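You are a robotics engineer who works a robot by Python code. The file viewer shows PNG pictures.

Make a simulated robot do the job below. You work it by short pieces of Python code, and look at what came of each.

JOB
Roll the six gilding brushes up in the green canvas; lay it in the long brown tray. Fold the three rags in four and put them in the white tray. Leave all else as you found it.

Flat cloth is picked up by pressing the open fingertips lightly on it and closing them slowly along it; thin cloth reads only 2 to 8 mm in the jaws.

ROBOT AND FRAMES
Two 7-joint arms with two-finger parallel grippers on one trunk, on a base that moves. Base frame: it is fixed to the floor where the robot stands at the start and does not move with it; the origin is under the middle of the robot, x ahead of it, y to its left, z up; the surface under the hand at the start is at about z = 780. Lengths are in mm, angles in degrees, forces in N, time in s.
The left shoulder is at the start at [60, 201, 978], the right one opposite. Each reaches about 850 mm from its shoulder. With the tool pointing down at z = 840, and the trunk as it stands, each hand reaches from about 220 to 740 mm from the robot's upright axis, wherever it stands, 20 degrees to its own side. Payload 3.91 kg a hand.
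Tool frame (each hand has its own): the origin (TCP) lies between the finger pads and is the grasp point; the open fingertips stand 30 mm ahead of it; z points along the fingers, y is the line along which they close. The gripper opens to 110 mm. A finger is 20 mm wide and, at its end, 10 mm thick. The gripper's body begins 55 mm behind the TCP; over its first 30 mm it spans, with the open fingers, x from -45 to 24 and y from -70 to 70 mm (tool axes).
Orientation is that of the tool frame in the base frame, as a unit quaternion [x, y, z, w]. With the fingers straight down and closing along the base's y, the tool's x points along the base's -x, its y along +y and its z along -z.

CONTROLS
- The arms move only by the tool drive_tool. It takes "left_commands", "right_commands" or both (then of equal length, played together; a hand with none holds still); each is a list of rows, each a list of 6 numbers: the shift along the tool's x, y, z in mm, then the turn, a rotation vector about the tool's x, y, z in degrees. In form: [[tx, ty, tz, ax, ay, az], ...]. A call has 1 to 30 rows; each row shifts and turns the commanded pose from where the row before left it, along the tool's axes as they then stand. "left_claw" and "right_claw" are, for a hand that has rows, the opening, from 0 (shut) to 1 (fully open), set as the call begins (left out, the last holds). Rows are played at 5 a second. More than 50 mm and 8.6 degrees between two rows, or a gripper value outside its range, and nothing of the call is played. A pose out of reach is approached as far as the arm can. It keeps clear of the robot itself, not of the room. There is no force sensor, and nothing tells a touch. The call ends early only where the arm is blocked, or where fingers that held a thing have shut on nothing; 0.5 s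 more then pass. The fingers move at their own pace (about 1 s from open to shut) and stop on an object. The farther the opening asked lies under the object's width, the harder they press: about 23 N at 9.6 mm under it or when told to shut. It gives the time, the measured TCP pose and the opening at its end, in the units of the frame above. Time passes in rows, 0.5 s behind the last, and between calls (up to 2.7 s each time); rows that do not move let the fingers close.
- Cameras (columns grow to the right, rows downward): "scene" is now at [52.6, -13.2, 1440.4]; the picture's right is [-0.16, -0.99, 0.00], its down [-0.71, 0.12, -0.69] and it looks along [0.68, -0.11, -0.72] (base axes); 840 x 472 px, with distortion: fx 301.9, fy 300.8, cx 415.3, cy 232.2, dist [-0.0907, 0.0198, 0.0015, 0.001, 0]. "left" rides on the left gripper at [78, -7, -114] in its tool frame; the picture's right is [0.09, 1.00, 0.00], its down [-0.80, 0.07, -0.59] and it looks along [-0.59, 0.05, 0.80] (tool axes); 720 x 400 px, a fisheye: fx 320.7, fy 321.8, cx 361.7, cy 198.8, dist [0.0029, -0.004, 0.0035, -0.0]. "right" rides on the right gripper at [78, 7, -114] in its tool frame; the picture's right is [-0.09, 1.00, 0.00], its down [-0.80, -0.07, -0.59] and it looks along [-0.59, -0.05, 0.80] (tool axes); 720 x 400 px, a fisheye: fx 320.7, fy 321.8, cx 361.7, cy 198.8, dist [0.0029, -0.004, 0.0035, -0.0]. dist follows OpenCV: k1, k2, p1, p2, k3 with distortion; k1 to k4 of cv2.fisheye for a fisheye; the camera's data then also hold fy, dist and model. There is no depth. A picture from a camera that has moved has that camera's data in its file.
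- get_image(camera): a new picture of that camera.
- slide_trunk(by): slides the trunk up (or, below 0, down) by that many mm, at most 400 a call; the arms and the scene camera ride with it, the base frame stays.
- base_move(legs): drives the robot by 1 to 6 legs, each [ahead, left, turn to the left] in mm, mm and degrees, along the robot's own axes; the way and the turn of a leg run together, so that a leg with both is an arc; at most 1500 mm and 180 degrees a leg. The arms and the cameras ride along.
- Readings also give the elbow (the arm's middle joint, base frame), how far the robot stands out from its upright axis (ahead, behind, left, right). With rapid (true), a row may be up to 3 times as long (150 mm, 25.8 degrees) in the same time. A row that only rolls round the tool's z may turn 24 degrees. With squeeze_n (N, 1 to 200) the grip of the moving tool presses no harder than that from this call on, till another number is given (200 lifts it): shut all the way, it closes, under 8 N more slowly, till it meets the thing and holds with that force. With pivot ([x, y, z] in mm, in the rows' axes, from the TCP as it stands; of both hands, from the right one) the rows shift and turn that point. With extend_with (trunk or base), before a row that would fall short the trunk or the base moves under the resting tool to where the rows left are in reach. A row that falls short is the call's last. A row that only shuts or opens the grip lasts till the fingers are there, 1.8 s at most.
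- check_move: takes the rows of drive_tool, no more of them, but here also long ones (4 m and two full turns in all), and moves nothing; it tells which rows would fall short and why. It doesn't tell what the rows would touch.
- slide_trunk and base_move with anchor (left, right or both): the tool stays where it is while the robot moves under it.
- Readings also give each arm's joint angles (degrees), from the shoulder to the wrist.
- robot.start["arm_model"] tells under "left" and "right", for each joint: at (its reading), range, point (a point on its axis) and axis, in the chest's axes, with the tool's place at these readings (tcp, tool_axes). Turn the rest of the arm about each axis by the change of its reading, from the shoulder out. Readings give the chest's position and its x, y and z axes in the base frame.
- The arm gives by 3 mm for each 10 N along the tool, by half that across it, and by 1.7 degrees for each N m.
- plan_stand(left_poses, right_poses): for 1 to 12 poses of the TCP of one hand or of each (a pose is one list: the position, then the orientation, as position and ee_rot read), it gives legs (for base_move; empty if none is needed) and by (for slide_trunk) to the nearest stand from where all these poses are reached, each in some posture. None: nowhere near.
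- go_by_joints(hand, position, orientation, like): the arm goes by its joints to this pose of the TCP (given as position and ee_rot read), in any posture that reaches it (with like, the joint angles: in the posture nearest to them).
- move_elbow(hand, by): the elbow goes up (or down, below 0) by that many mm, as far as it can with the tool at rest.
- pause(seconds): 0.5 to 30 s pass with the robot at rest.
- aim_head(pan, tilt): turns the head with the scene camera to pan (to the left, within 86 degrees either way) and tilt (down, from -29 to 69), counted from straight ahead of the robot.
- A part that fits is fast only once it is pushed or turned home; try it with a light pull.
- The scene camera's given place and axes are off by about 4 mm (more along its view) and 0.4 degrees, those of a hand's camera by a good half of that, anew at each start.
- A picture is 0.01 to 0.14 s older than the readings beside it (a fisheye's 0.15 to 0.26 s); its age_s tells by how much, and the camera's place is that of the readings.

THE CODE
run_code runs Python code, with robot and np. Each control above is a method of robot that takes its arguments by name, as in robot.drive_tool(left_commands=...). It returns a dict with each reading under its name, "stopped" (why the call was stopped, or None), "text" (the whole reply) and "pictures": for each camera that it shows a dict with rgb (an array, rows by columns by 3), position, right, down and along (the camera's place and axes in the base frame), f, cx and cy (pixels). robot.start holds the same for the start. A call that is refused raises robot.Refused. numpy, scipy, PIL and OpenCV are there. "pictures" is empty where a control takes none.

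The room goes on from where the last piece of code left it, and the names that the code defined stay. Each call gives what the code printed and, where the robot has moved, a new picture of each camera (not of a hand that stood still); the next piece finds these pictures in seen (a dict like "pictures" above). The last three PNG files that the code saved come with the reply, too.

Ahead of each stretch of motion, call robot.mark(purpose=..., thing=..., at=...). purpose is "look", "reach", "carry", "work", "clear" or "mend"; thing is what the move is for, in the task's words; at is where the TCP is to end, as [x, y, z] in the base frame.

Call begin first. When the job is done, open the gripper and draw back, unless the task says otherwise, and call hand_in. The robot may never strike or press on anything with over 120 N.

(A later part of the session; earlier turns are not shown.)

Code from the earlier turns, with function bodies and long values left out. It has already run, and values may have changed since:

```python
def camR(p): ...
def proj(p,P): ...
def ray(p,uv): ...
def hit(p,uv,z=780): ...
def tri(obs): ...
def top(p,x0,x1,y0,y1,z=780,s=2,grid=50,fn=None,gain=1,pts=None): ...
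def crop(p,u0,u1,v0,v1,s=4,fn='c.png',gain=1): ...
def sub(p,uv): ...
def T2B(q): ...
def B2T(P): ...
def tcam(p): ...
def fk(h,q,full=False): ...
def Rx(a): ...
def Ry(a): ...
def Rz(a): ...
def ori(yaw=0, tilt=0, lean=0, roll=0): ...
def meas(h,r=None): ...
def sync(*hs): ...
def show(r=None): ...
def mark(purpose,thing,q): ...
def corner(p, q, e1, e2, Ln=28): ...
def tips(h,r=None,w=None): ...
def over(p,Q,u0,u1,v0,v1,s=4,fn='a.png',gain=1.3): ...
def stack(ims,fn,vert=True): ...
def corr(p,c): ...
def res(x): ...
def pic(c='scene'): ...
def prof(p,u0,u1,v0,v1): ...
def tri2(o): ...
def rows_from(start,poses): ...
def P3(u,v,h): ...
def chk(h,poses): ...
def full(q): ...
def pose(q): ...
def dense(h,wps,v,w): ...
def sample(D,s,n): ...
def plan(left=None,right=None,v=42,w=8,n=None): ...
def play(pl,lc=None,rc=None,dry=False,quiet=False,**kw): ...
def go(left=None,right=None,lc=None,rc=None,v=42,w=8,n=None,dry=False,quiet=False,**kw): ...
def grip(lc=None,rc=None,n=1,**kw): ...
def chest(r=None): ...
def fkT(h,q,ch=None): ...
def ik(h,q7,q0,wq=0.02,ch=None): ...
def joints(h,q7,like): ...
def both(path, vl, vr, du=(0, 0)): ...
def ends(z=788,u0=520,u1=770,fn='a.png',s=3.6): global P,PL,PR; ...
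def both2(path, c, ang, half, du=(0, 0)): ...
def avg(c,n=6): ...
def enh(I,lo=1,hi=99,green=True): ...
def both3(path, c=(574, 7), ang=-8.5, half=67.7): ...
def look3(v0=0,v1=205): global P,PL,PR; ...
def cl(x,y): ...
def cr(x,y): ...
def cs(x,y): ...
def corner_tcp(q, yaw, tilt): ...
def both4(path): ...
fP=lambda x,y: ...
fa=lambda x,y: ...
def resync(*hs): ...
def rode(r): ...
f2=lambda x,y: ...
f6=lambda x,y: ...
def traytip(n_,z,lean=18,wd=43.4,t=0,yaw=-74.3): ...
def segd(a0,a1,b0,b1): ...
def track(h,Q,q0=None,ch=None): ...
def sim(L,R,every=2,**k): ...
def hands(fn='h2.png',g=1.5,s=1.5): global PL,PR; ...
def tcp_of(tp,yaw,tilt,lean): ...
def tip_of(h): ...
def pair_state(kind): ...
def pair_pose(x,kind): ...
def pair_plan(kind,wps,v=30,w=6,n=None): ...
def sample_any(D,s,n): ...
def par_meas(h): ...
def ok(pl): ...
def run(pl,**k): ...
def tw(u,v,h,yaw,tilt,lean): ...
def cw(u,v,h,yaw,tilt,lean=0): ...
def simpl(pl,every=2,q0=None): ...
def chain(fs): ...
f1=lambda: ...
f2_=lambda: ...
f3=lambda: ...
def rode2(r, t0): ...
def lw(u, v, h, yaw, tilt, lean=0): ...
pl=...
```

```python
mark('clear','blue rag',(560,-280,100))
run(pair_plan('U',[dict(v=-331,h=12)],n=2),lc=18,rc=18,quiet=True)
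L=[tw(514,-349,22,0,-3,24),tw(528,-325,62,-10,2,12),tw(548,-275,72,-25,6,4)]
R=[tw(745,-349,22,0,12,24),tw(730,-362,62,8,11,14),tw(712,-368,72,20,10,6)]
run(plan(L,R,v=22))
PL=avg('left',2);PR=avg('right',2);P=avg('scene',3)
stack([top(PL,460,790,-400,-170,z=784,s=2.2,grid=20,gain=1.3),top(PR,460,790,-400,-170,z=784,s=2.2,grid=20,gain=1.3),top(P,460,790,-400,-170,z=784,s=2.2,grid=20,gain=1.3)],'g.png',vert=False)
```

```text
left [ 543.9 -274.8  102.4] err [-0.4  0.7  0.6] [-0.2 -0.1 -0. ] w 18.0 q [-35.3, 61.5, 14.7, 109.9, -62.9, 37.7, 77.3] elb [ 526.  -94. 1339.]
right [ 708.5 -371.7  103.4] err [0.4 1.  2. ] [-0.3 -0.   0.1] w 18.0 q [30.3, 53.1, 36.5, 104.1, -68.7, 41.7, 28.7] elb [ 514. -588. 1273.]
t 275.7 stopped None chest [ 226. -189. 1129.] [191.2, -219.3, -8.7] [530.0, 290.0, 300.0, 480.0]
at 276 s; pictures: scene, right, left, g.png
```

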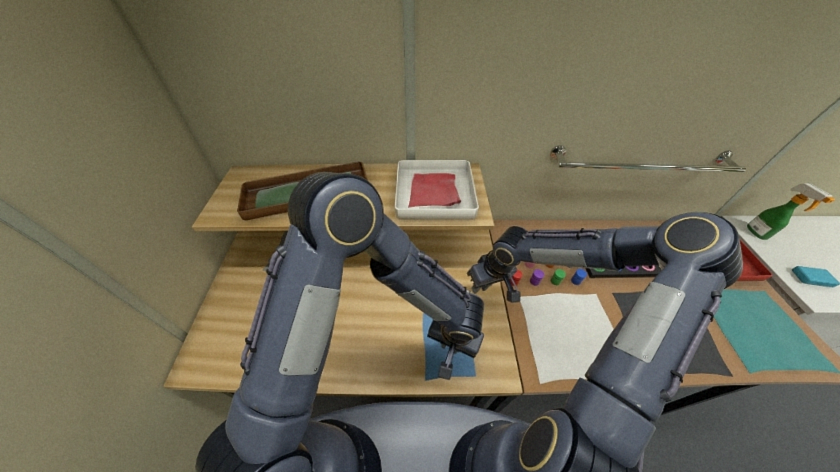

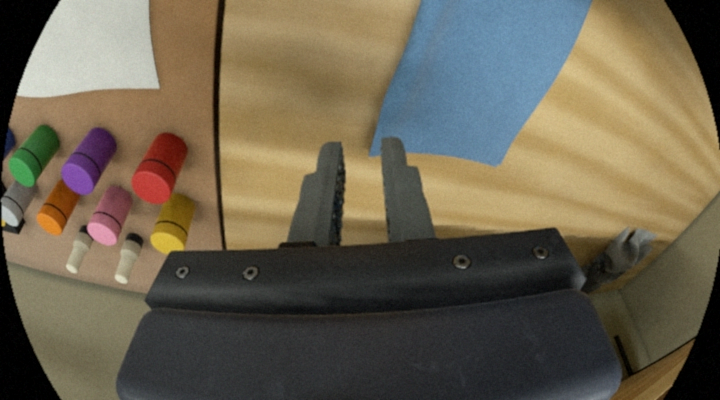

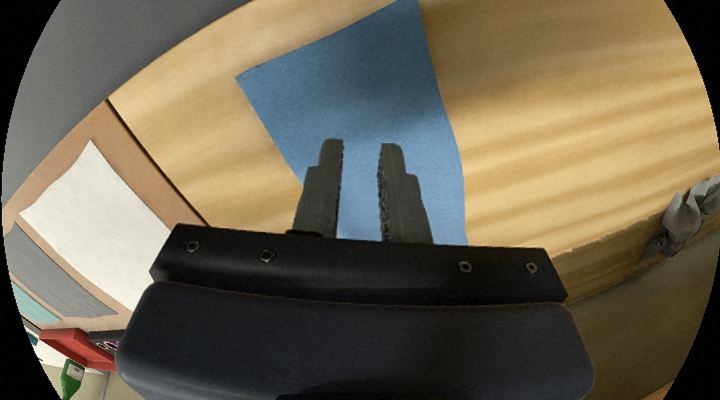

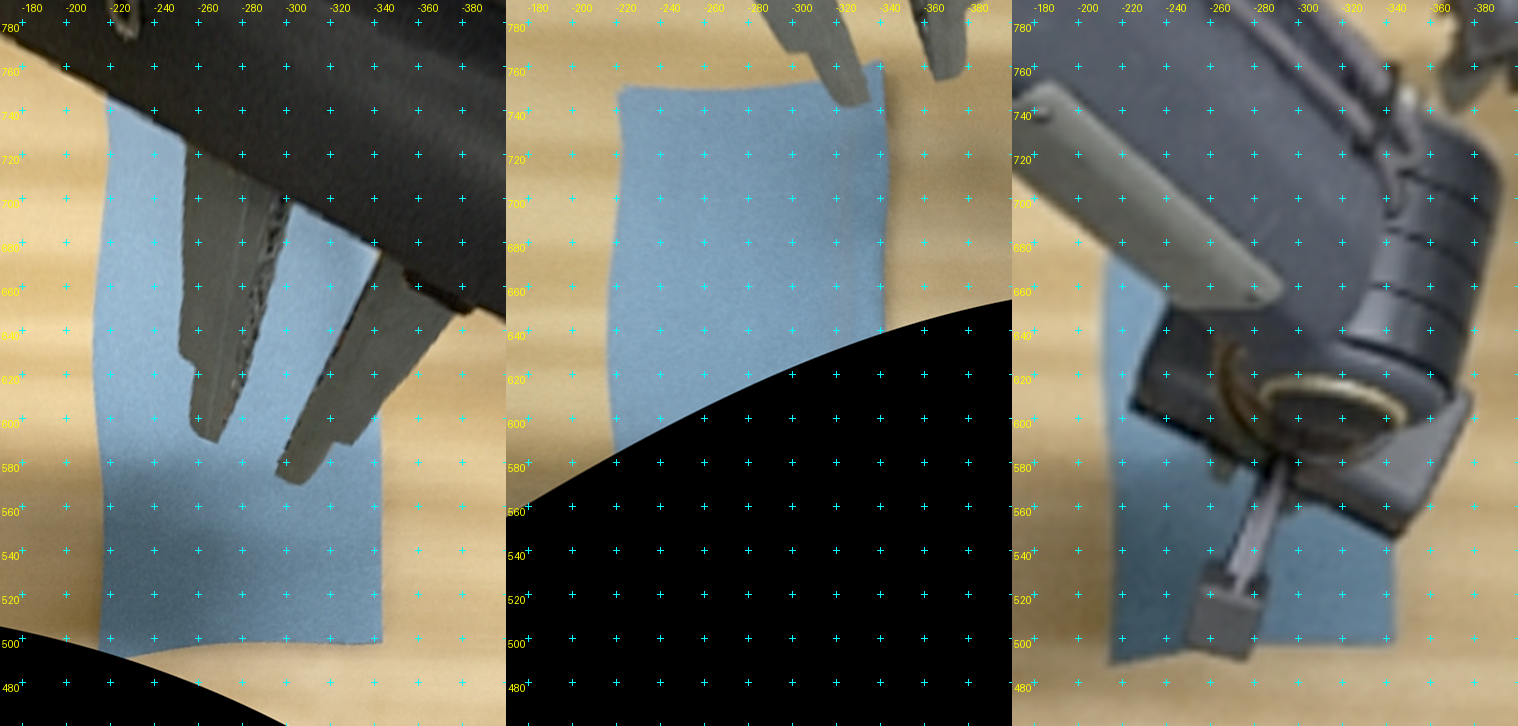

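```python
TL=18
pl=plan([(585,-232,100,-60,13,0),cw(623.7,-237,45,-89.3,TL),cw(623.7,-237,0.0,-89.3,TL)],[(668,-362,104,58,9,2),cw(624.6,-333,45,90.7,9),cw(624.6,-333,-0.8,90.7,9)])
simpl(pl,3)
mark('reach','blue rag',(624,-284,30))
run(pl,lc=38,rc=38)
hands('h1.png')
grip(lc=0,rc=0,squeeze_n=7)
hands()
```

```text
0 l q[-34, 61, 14, 111, -65, 36, 74] e0 elb[530, -87, 1340] wr[522, -266, 1085] r q[31, 54, 37, 104, -69, 42, 24] e0 elb[515, -593, 1269] wr[680, -404, 1083] gap 188
3 l q[-24, 57, 14, 116, -75, 27, 55] e0 elb[544, -36, 1341] wr[545, -210, 1082] r q[33, 54, 40, 107, -70, 46, 4] e0 elb[511, -600, 1265] wr[667, -398, 1086] gap 170
6 l q[-13, 58, 20, 114, -74, 26, 25] e0 elb[566, 13, 1318] wr[578, -184, 1076] r q[34, 54, 43, 111, -72, 47, -13] e0 elb[510, -604, 1260] wr[647, -385, 1084] gap 134
9 l q[0, 66, 29, 106, -69, 30, -10] e0 elb[594, 57, 1259] wr[623, -173, 1052] r q[32, 59, 42, 115, -78, 47, -26] e0 elb[527, -597, 1240] wr[625, -361, 1061] gap 92
11 l q[-1, 71, 24, 103, -75, 26, -6] e0 elb[606, 41, 1233] wr[623, -173, 1006] r q[32, 65, 36, 112, -86, 43, -23] e0 elb[544, -592, 1206] wr[625, -360, 1013] gap 92
left [ 623.6 -236.2   33.1] err [-0.1  0.5  1.7] [-0.3 -0.4 -0.2] w 38.1 q [-1.9, 70.5, 23.3, 104.0, -75.2, 24.5, -5.8] elb [ 603.   40. 1237.]
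right [ 625. -327.   33.] err [0.4 1.4 2.7] [-0.2 -0.2  0.2] w 38.1 q [30.9, 64.4, 36.1, 113.0, -85.8, 43.1, -22.9] elb [ 543. -588. 1211.]
t 278.4 stopped None chest [ 226. -188. 1128.] [191.2, -219.3, -8.7] [460.0, 290.0, 300.0, 480.0]
left [ 623.9 -236.2   33.1] err [0.2 0.5 1.7] [-0.  -0.1 -0.2] w 2.0 q [-1.8, 70.6, 23.6, 103.6, -74.3, 25.2, -6.6] elb [ 603.   40. 1237.]
right [ 624.9 -326.6   32.8] err [0.4 1.8 2.5] [-0.  -0.2  0.4] w 2.0 q [30.8, 64.4, 36.0, 112.9, -85.6, 43.0, -23.2] elb [ 543. -588. 1211.]
t 281.7 stopped None chest [ 226. -188. 1128.] [191.2, -219.3, -8.7] [460.0, 290.0, 300.0, 480.0]
at 282 s; pictures: scene, right, left, h1.png, h2.png
```

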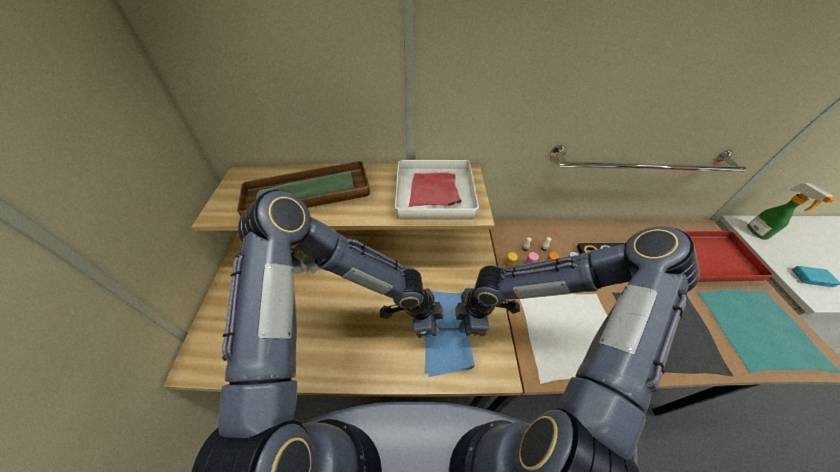

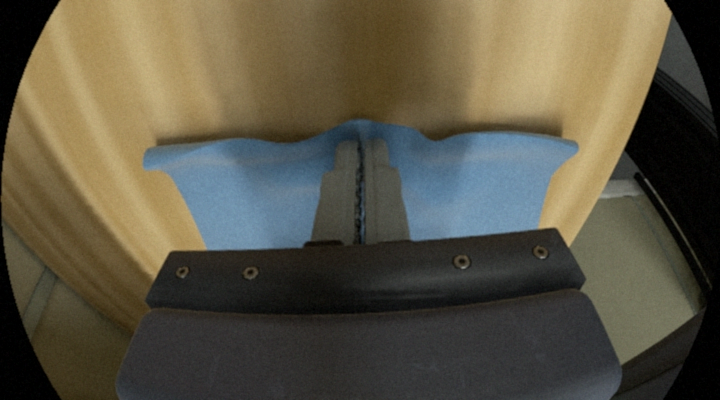

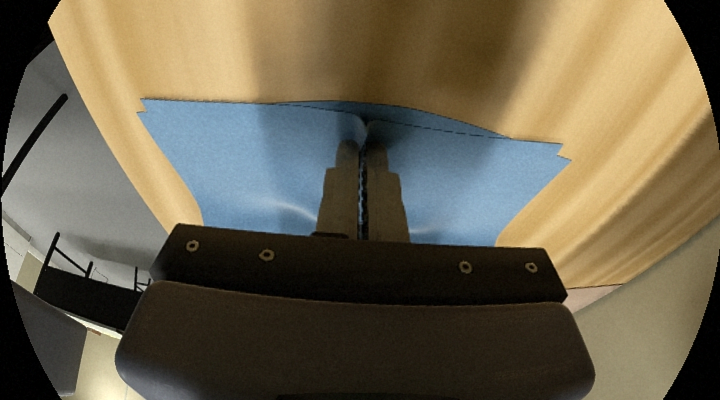

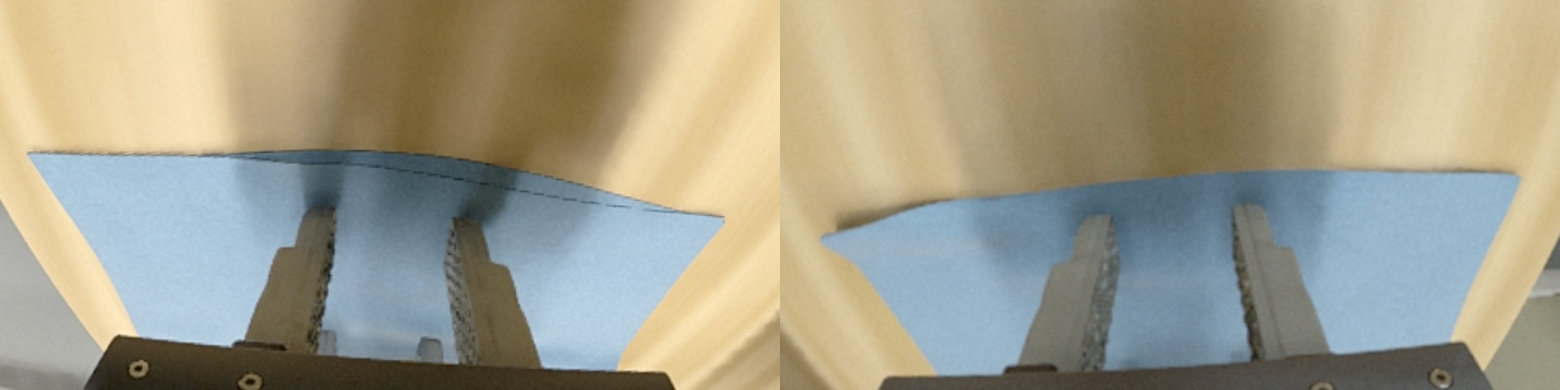

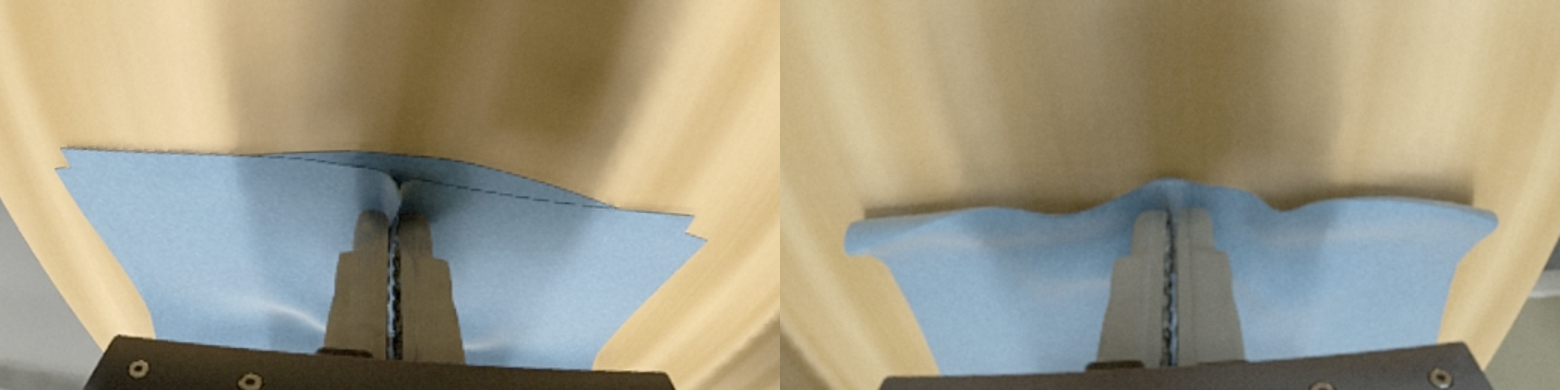

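```python
I0=top(PL,560,690,-270,-190,z=782,s=6,grid=10,gain=1.6)
mark('mend','blue rag',(624,-213,31))
grip(lc=38,squeeze_n=7)
run(plan([cw(623.7,-232,9,-89.3,TL)],None,n=2))
PL=avg('left',3)
stack([I0,top(PL,560,690,-270,-190,z=782,s=6,grid=10,gain=1.6)],'g.png',vert=False)
```

```text
left [ 623.7 -236.6   33.1] err [0.  0.1 1.7] [ 0.1  0.  -0.2] w 37.7 q [-1.8, 70.7, 23.6, 103.6, -74.2, 25.3, -6.7] elb [ 603.   40. 1236.]
right [ 624.9 -326.5   32.9] err [0.3 1.9 2.6] [-0.  -0.2  0.4] w 2.0 q [30.8, 64.4, 36.0, 112.9, -85.6, 43.0, -23.1] elb [ 543. -588. 1211.]
t 282.7 stopped None chest [ 226. -188. 1128.] [191.2, -219.3, -8.7] [460.0, 290.0, 300.0, 480.0]
left [ 624.  -230.6   41.5] err [0.3 1.1 1.1] [ 0.1 -0.1 -0.2] w 38.1 q [-0.9, 69.1, 24.3, 104.7, -73.2, 26.0, -7.8] elb [ 601.   48. 1243.]
right [ 624.9 -326.6   32.9] err [0.4 1.8 2.6] [-0.  -0.2  0.4] w 2.0 q [30.8, 64.4, 36.0, 112.9, -85.6, 43.0, -23.1] elb [ 543. -588. 1211.]
t 283.5 stopped None chest [ 226. -188. 1128.] [191.2, -219.3, -8.7] [460.0, 290.0, 310.0, 480.0]
at 284 s; pictures: scene, left, g.png
```

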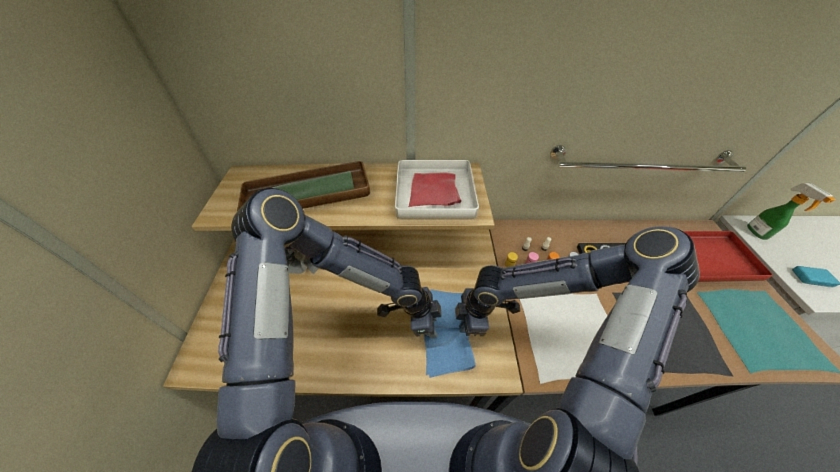

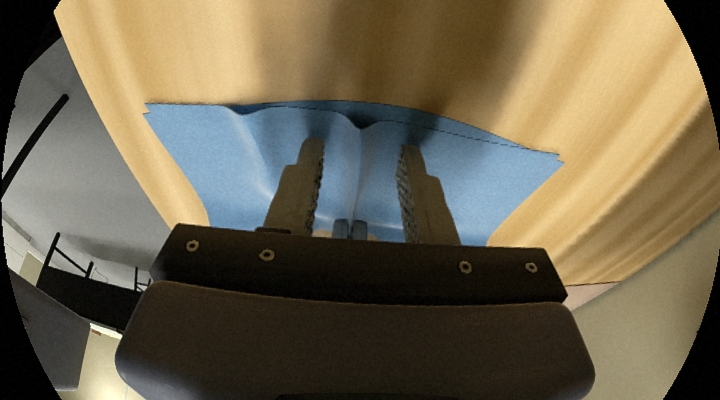

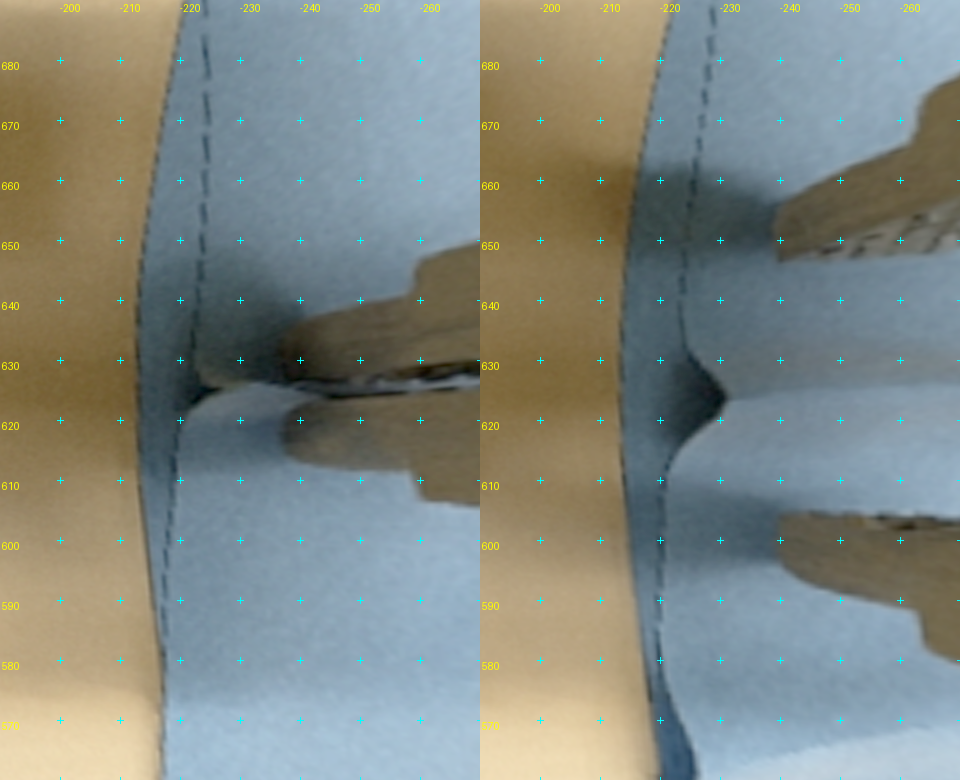

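```python
run(plan([cw(623.7,-219,7,-89.3,21),cw(623.7,-217,-2.2,-89.3,22)],None,n=3))
hands('h1.png')
grip(lc=0,squeeze_n=7)
hands()
```

```text
left [ 623.4 -214.7   32.8] err [-0.2 -0.2  3.7] [-0.1 -0.3 -0.3] w 37.9 q [3.4, 68.9, 23.0, 106.8, -75.9, 20.0, -9.4] elb [ 599.   70. 1236.]
right [ 624.8 -326.5   32.9] err [0.2 1.9 2.6] [-0.  -0.2  0.4] w 2.0 q [30.8, 64.4, 36.0, 112.9, -85.6, 43.0, -23.1] elb [ 543. -588. 1211.]
t 284.5 stopped None chest [ 225. -188. 1128.] [191.2, -219.3, -8.7] [460.0, 290.0, 330.0, 480.0]
left [ 624.2 -214.4   32.7] err [0.5 0.1 3.6] [-0.4 -0.1 -0.1] w 2.4 q [3.7, 68.9, 23.0, 106.7, -75.6, 19.7, -9.8] elb [ 599.   72. 1235.]
right [ 624.9 -326.5   32.9] err [0.3 1.9 2.6] [-0.  -0.2  0.4] w 2.0 q [30.8, 64.4, 36.0, 112.9, -85.6, 43.0, -23.2] elb [ 543. -588. 1211.]
t 287.7 stopped None chest [ 225. -188. 1128.] [191.2, -219.3, -8.7] [460.0, 290.0, 330.0, 480.0]
at 288 s; pictures: scene, left, h1.png, h2.png
```

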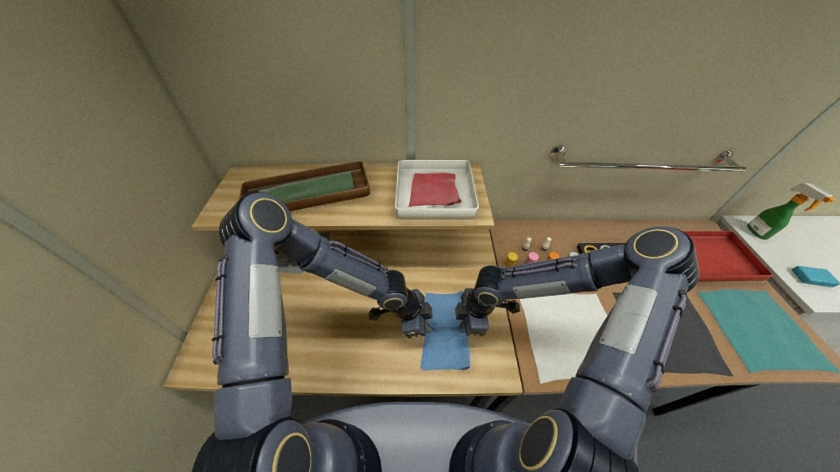

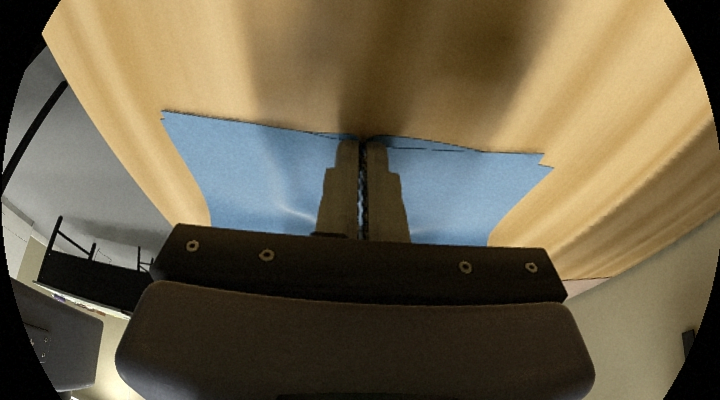

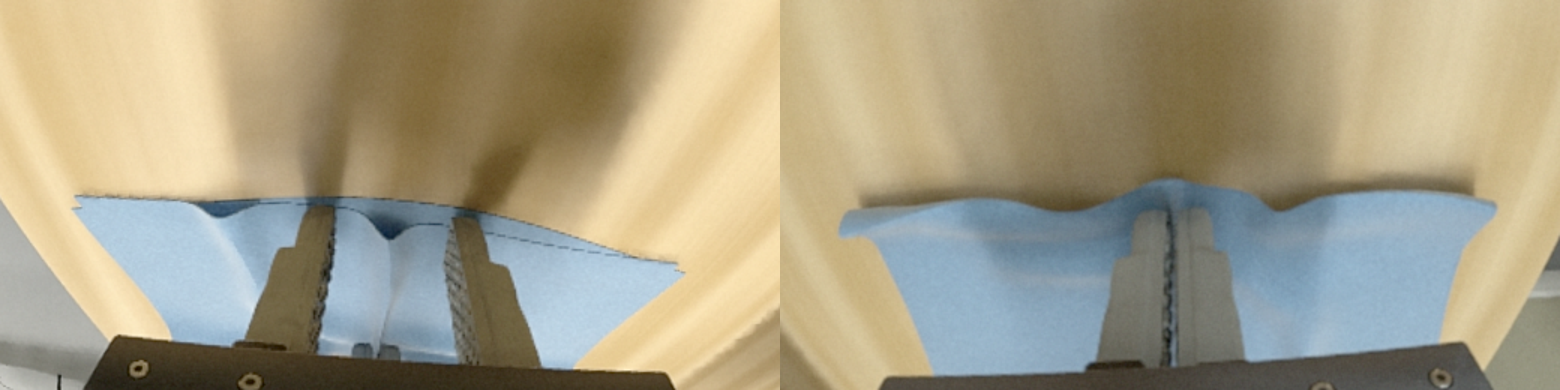

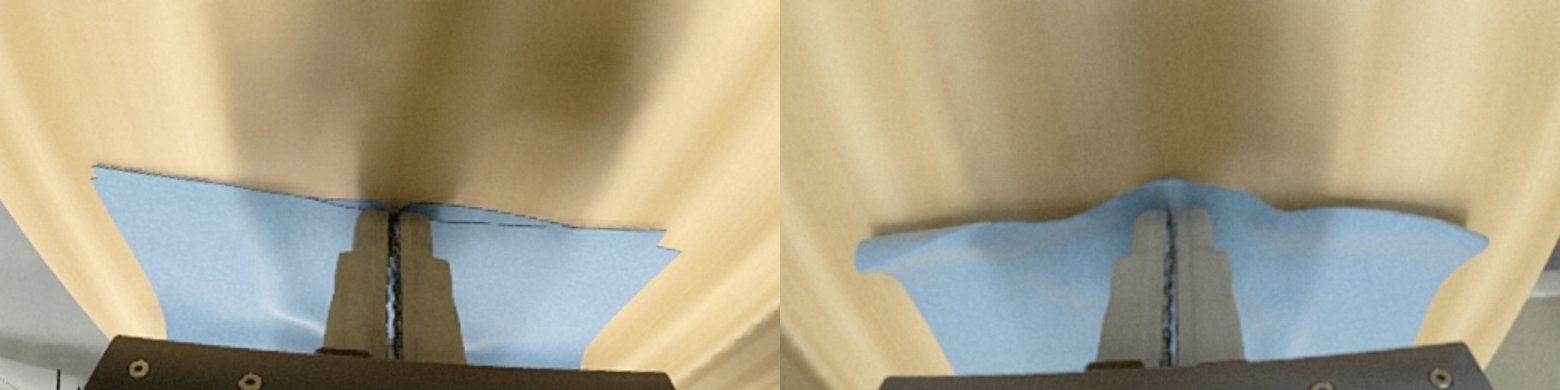

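```python
mark('work','blue rag',(640,-262,230))
print(pair_state('V').round(1))
run(pair_plan('V',[dict(h=60,dh=0),dict(u=640,v=-258,h=200,a=0)],v=24),squeeze_n=13)
hands(s=1.5)
P=avg('scene',3);crop(P,370,510,270,380,6,'c.png',1.3)
```

```text
[ 6.241e+02 -2.747e+02  1.000e+00  4.000e-01  4.900e+01  0.000e+00
  2.200e+01  9.000e+00  3.000e-01 -8.970e+01  9.030e+01]
left [ 639.  -196.9  229.4] err [-0.9  0.8  1.6] [ 0.1 -0.2 -0.2] w 2.4 q [13.7, 47.5, 49.9, 107.9, -47.8, 46.9, -28.3] elb [ 527.  145. 1323.]
right [ 639.3 -310.6  230.6] err [-0.8  1.1  1. ] [-0.1 -0.1  0.4] w 2.0 q [31.3, 42.7, 58.8, 111.2, -54.1, 62.5, -35.8] elb [ 477. -588. 1321.]
t 290.8 stopped None chest [ 226. -188. 1128.] [191.2, -219.3, -8.7] [470.0, 290.0, 410.0, 480.0]
at 291 s; pictures: scene, right, left, h2.png, c.png
```

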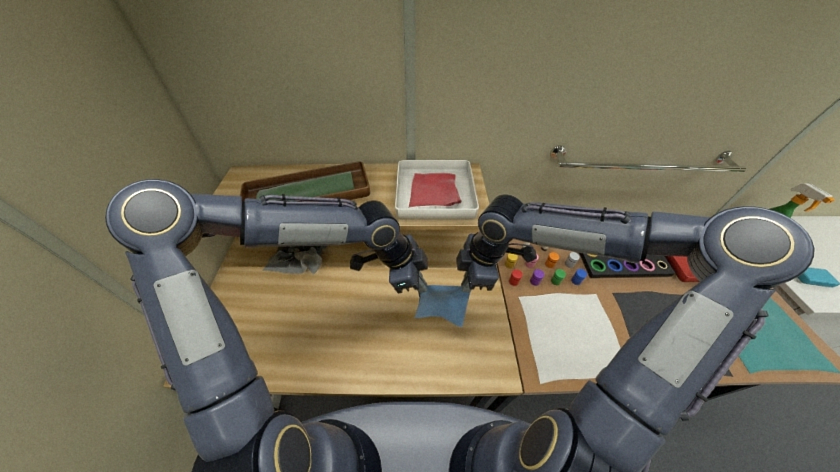

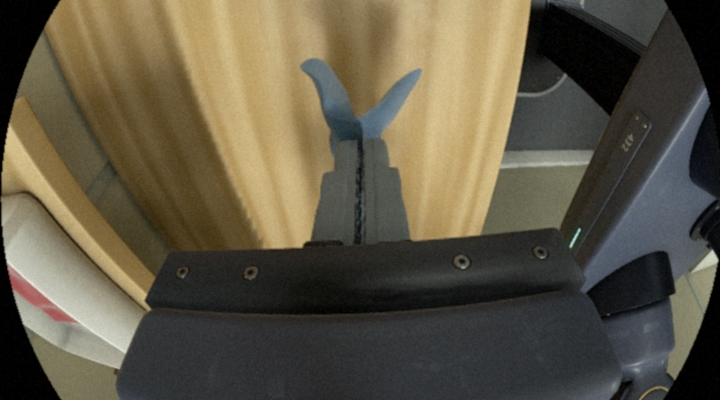

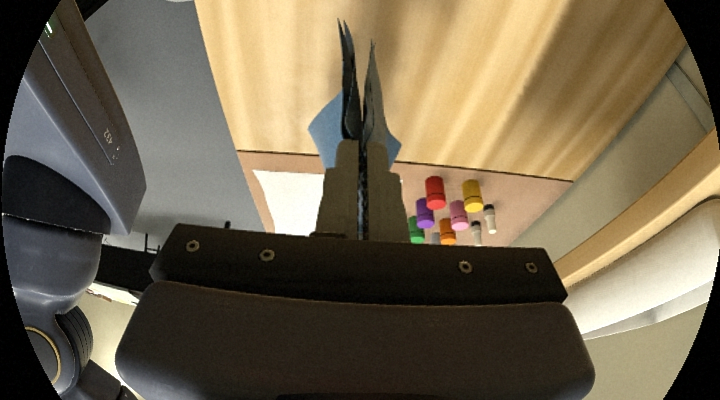

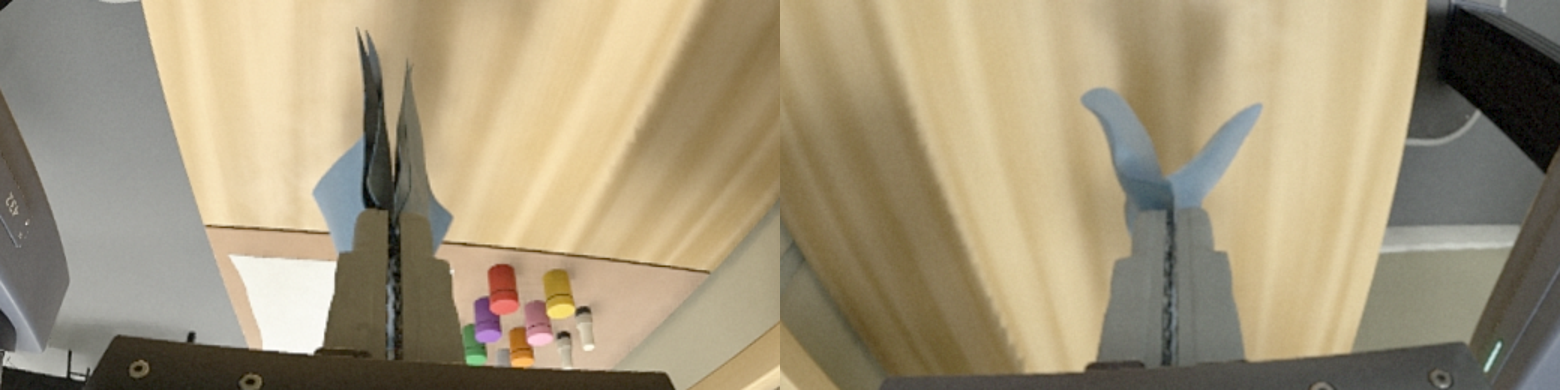

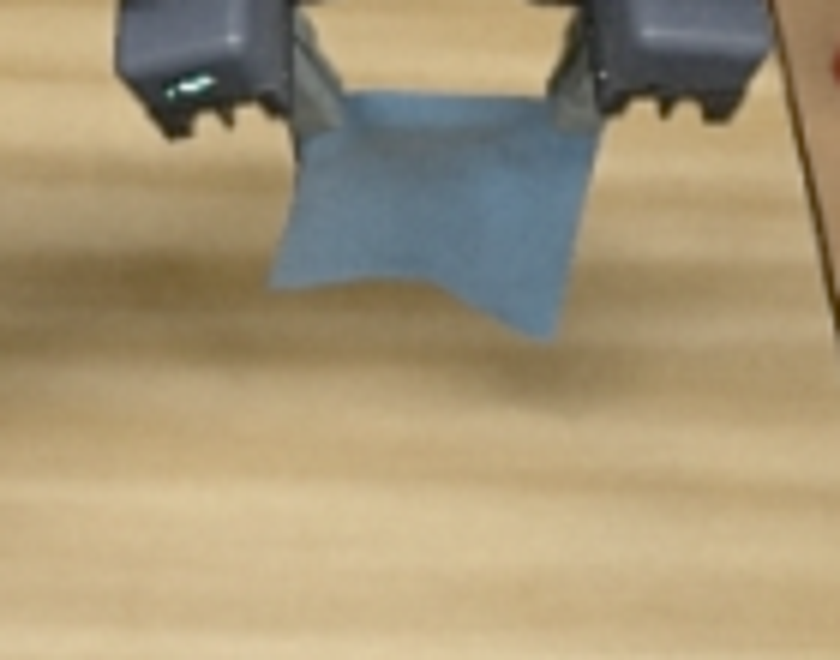

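```python
mark('carry','blue rag',(958,-257,304))
pl=pair_plan('V',[dict(u=665,v=-257,h=300,a=0),dict(u=718,h=361),dict(u=790,h=363,lean=2),dict(u=855,h=354,lean=8),dict(u=893,h=339,lean=13)],v=28)
run(pl)
hands(s=1.5)
P=avg('scene',3);crop(P,370,510,130,250,6,'c.png',1.0)
```

```text
left [ 885.8 -196.5  368.1] err [-0.9  0.3  2. ] [ 0.1  0.1 -0.1] w 2.4 q [-2.9, 62.3, 51.6, 42.2, -49.1, 77.2, -58.9] elb [ 583.   51. 1282.]
right [ 884.8 -307.4  369.6] err [-1.6  3.3  1.7] [-0.3 -0.4  0.2] w 2.0 q [6.6, 57.6, 56.2, 46.9, -60.7, 85.4, -63.1] elb [ 565. -484. 1287.]
t 295.6 stopped None chest [ 227. -188. 1128.] [191.2, -219.3, -8.7] [710.0, 290.0, 320.0, 370.0]
at 296 s; pictures: scene, right, left, h2.png, c.png
```

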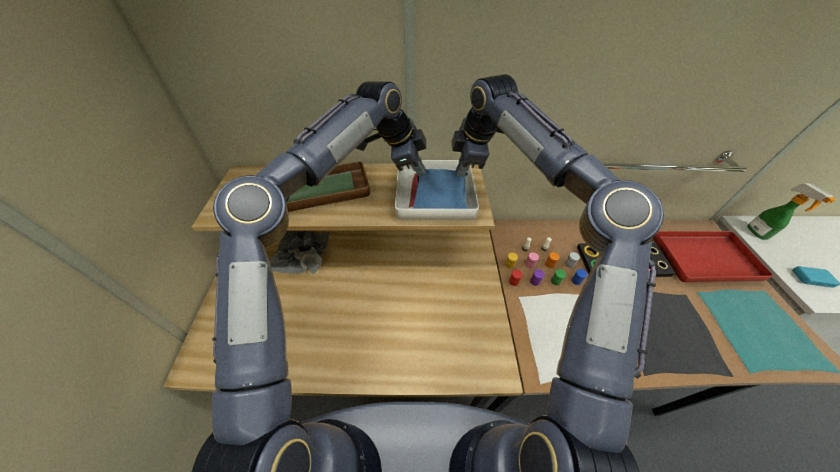

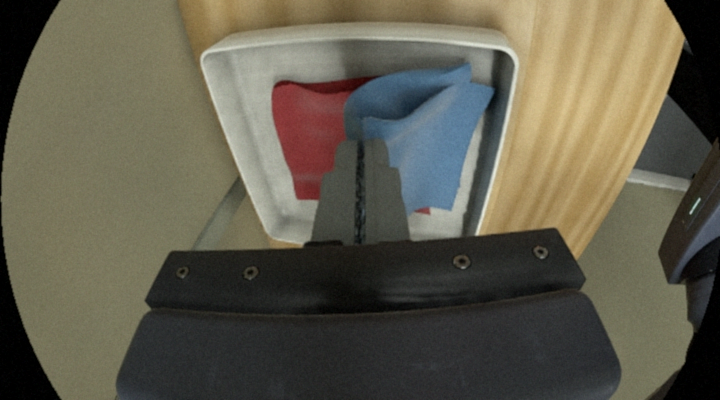

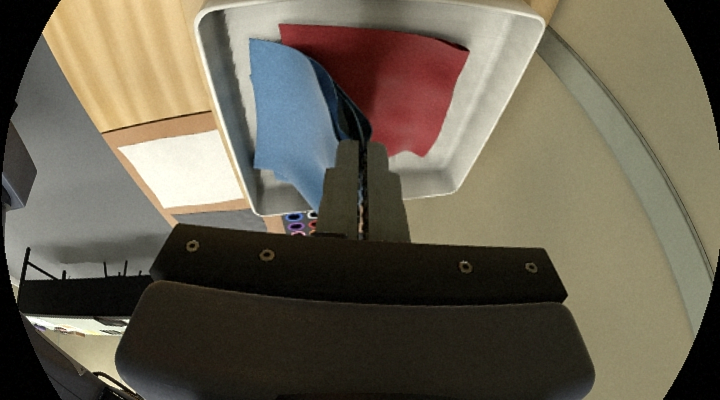

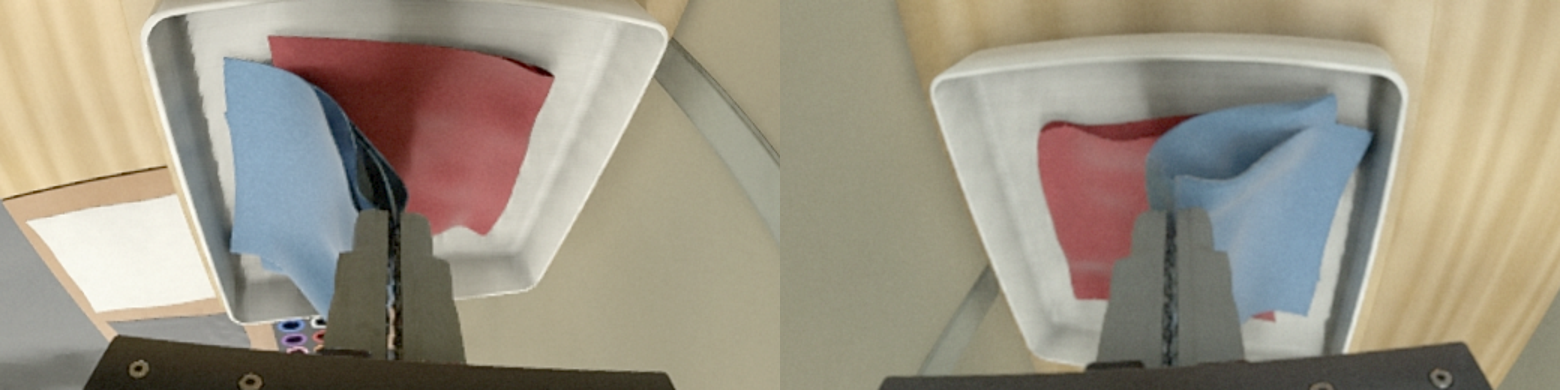

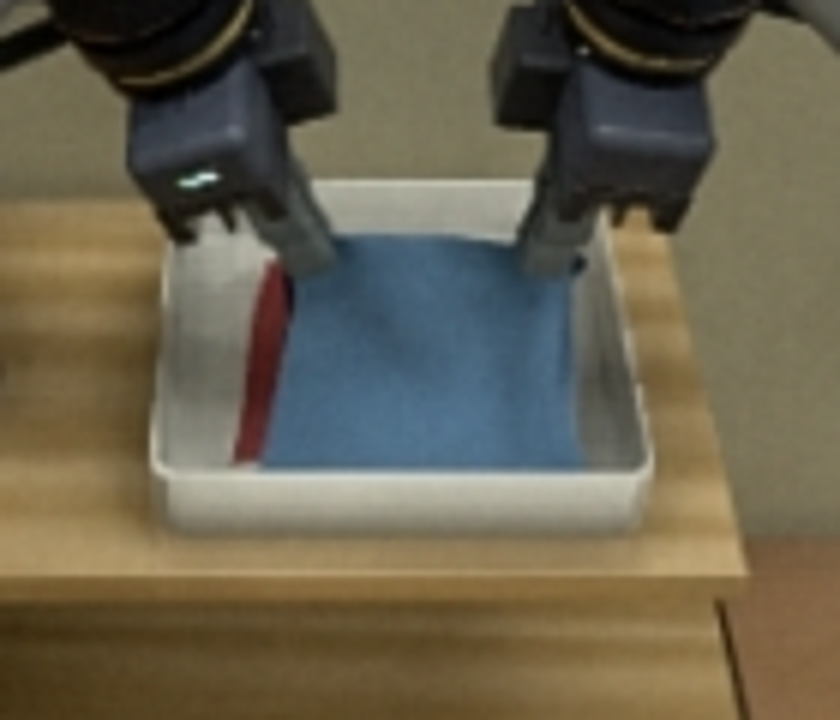

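```python
run(pair_plan('V',[dict(u=920,h=311,lean=17),dict(u=942,h=288,lean=19),dict(u=958,h=275,lean=20)],v=16))
hands('h1.png')
mark('clear','blue rag',(900,-250,370))
run(pair_plan('V',[dict(u=960,h=276)],n=2),lc=20,rc=20,quiet=True)
run(pair_plan('V',[dict(u=973,h=283,lean=22),dict(u=975,h=304,lean=25),dict(u=925,v=-250,h=350,lean=24,s=56)],v=20))
hands(s=1.5)
P=avg('scene',3);crop(P,370,510,130,250,6,'c.png',1.0)
```

```text
left [ 947.4 -196.6  302.8] err [-1.   0.2  1.7] [ 0.2 -0.2 -0.1] w 2.4 q [-3.8, 71.5, 48.6, 33.3, -52.4, 67.3, -67.0] elb [ 605.   28. 1236.]
right [ 947.1 -308.   305.3] err [-0.8  2.7  2.5] [-0.3 -0.2  0.3] w 2.0 q [5.5, 66.3, 52.5, 39.4, -64.8, 73.8, -68.3] elb [ 590. -465. 1246.]
t 297.6 stopped None chest [ 227. -188. 1128.] [191.2, -219.3, -8.7] [760.0, 290.0, 300.0, 350.0]
left [ 912.2 -182.2  376.9] err [-1.4  0.6  1.5] [ 0.1 -0.4  0. ] w 20.2 q [0.1, 59.5, 51.0, 48.1, -53.5, 65.8, -60.3] elb [ 576.   71. 1290.]
right [ 911.3 -307.3  379.5] err [-1.7  3.5  2.4] [-0.4 -0.5  0.3] w 20.1 q [8.2, 55.8, 55.5, 51.4, -64.5, 74.0, -62.1] elb [ 558. -494. 1294.]
t 301.1 stopped None chest [ 227. -188. 1129.] [191.2, -219.3, -8.7] [720.0, 290.0, 340.0, 380.0]
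at 301 s; pictures: scene, right, left, h1.png, h2.png, c.png
```

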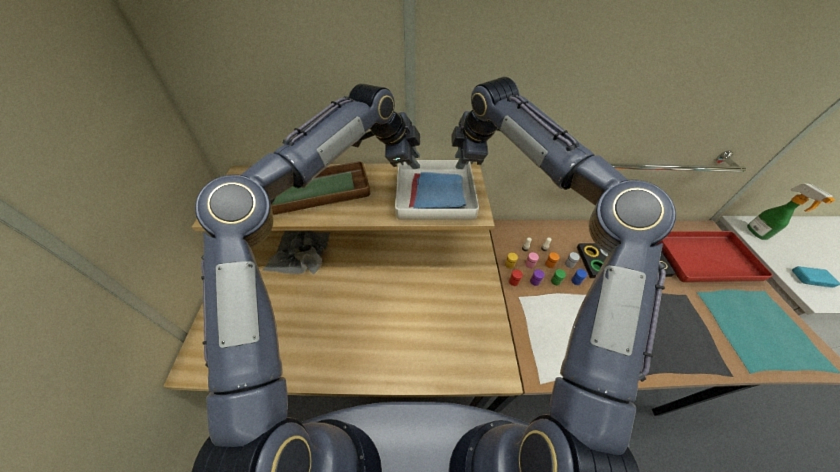

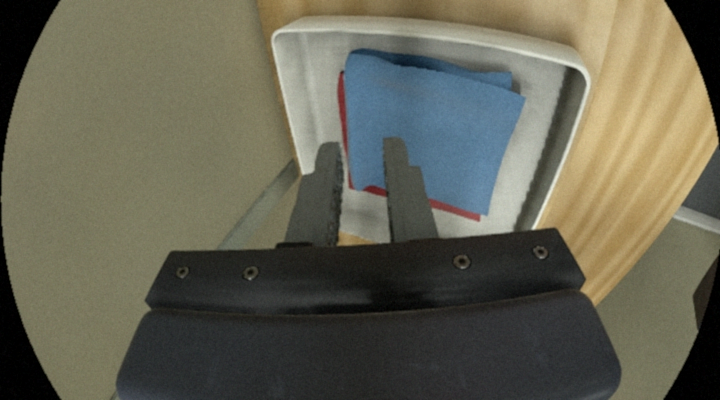

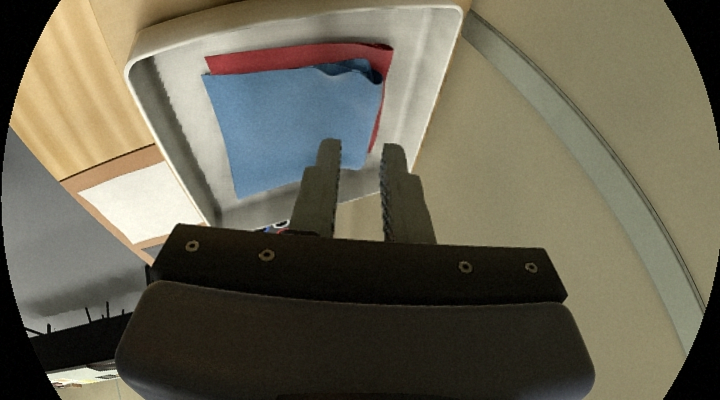

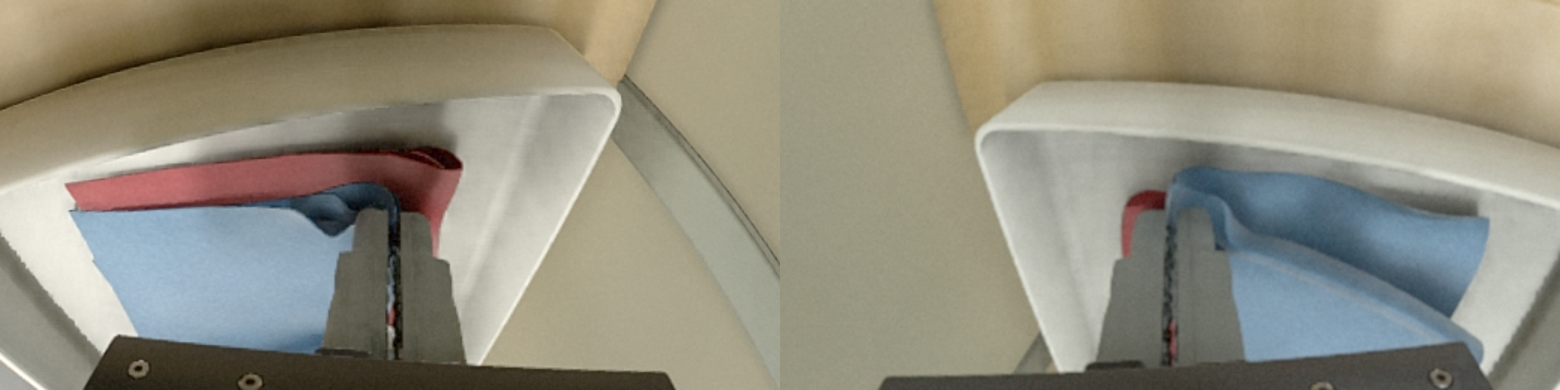

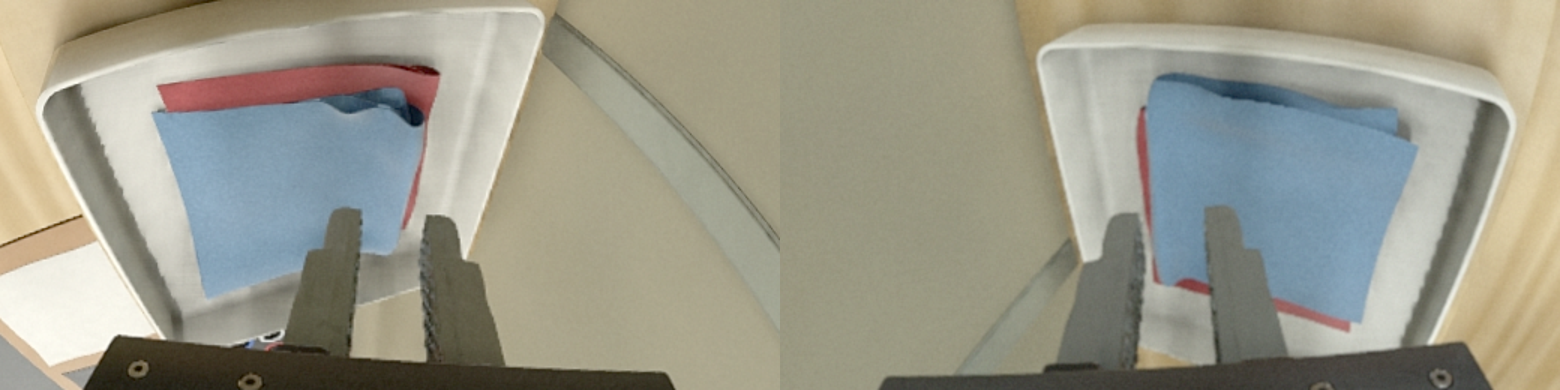

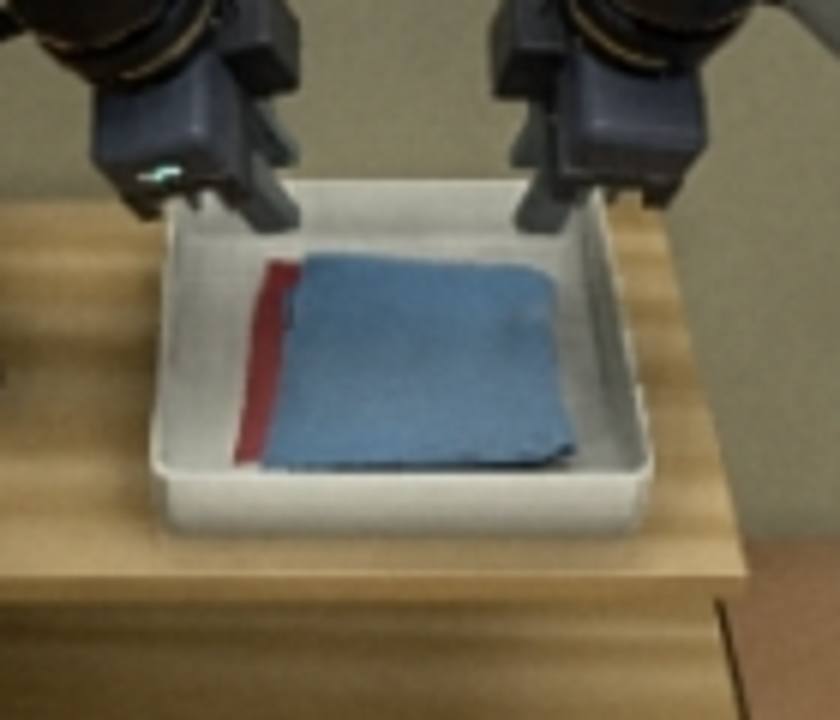

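```python
print('blue F1 corner',tri([(PR,(524,97)),(PL,(236,198))])[0].round(),'open',tri([(PR,(488,215)),(PL,(202,74))])[0].round())
L=[(780,-110,382,-65,22,12),(690,70,290,-25,26,0),(712,225,160,0,32,0),lw(790,285,55,8,34)]
R=[(780,-285,385,75,12,-14),(655,-140,290,55,22,-4),(672,10,175,44,36,0),lw(765,100,62,40,42)]
f1=lambda:plan(L,R)
f2_=lambda:plan([cw(845,295,0,8,34)],[cw(830,155,0,40,44)])
big=chain([f1,f2_]);simpl(big,3);print(ok(big))
```

```text
blue F1 corner [ 845. -313. 1052.] open [ 850. -186. 1037.]
0 l q[2, 56, 50, 54, -53, 65, -54] e0 elb[568, 85, 1301] wr[815, -103, 1334] r q[10, 53, 56, 56, -63, 75, -57] e0 elb[551, -505, 1302] wr[812, -340, 1347] gap 135
3 l q[12, 38, 49, 82, -46, 61, -27] e0 elb[489, 145, 1365] wr[720, -64, 1347] r q[15, 41, 58, 80, -55, 75, -31] e0 elb[498, -531, 1349] wr[720, -313, 1360] gap 166
6 l q[28, 23, 48, 100, -36, 52, -15] e0 elb[403, 176, 1401] wr[657, 13, 1323] r q[12, 37, 57, 98, -52, 64, -4] e0 elb[482, -522, 1369] wr[642, -259, 1321] gap 187
9 l q[44, 15, 43, 113, -29, 35, -14] e0 elb[352, 183, 1413] wr[610, 102, 1260] r q[-1, 44, 49, 106, -63, 50, 26] e0 elb[517, -469, 1360] wr[599, -188, 1252] gap 197
12 l q[48, 21, 30, 114, -37, 18, -6] e0 elb[370, 206, 1393] wr[598, 175, 1183] r q[-15, 57, 37, 101, -86, 38, 58] e0 elb[559, -383, 1326] wr[588, -115, 1170] gap 198
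15 l q[43, 34, 11, 105, -41, 4, 1] e0 elb[426, 229, 1348] wr[610, 236, 1095] r q[-23, 75, 32, 87, -109, 37, 80] e0 elb[585, -300, 1255] wr[597, -42, 1080] gap 197
18 l q[40, 48, 6, 90, -40, 2, 3] e0 elb[478, 242, 1287] wr[660, 267, 1035] r q[-26, 88, 30, 68, -110, 32, 75] e0 elb[589, -258, 1191] wr[644, -1, 1023] gap 194
21 l q[41, 62, 11, 70, -40, 8, 1] e0 elb[514, 249, 1210] wr[723, 278, 980] r q[-33, 112, 43, 21, -90, 29, 33] e0 elb[548, -189, 1065] wr[710, 54, 956] gap 148
True
at 301 s; pictures: scene
```

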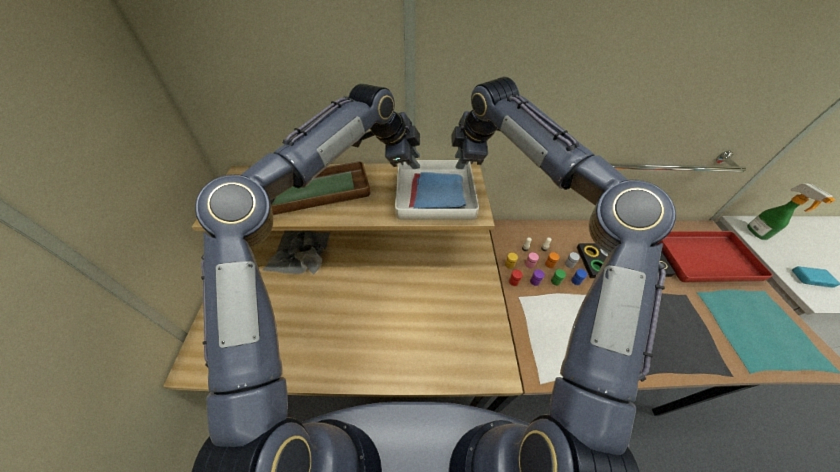

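```python
for yw,tl in[(-35,32),(-20,42),(0,48),(25,45)]:
    L=[(780,-110,382,-70,22,12),(690,70,290,-45+yw*.2,24,2),(712,225,165,yw-8,tl-4,0),lw(790,300,55,yw,tl)]
    big=chain([lambda:plan(L,None),lambda:plan([cw(842,296,0,yw,tl)],None)])
    T=track('left',big['left']);print(yw,tl,[int(t[0][5]) for t in T],T[-1][0].round(),T[-1][2][2][3].round(),T[-1][2][2][5].round())
```

```text
-35 32 [65, 64, 63, 62, 60, 57, 54, 50, 47, 45, 43, 42, 41, 41, 40, 40, 41, 43, 43, 44, 47] [ 55.  75.  44.  47. -32.  47. -69.] [ 475.  293. 1121.] [747. 363. 984.]
-20 42 [65, 64, 63, 62, 60, 57, 54, 50, 47, 44, 40, 35, 30, 26, 23, 22, 22, 23, 24, 24, 26] [ 63.  73.  45.  62. -29.  26. -60.] [ 436.  316. 1123.] [701. 347. 961.]
0 48 [65, 64, 63, 62, 60, 56, 53, 49, 45, 40, 33, 25, 16, 7, 0, -4, -6, -6, -5, -4, -3] [ 58.  67.  31.  76. -29.  -3. -36.] [ 451.  306. 1163.] [674. 296. 944.]
25 45 [65, 64, 63, 62, 60, 56, 52, 48, 43, 38, 32, 26, 20, 12, 3, -6, -15, -20, -22, -23, -22, -21, -18] [ 18.  65. -24.  80. -11. -18.  12.] [ 578.  151. 1230.] [697. 229. 953.]
at 301 s; pictures: none, as the robot has not moved
```

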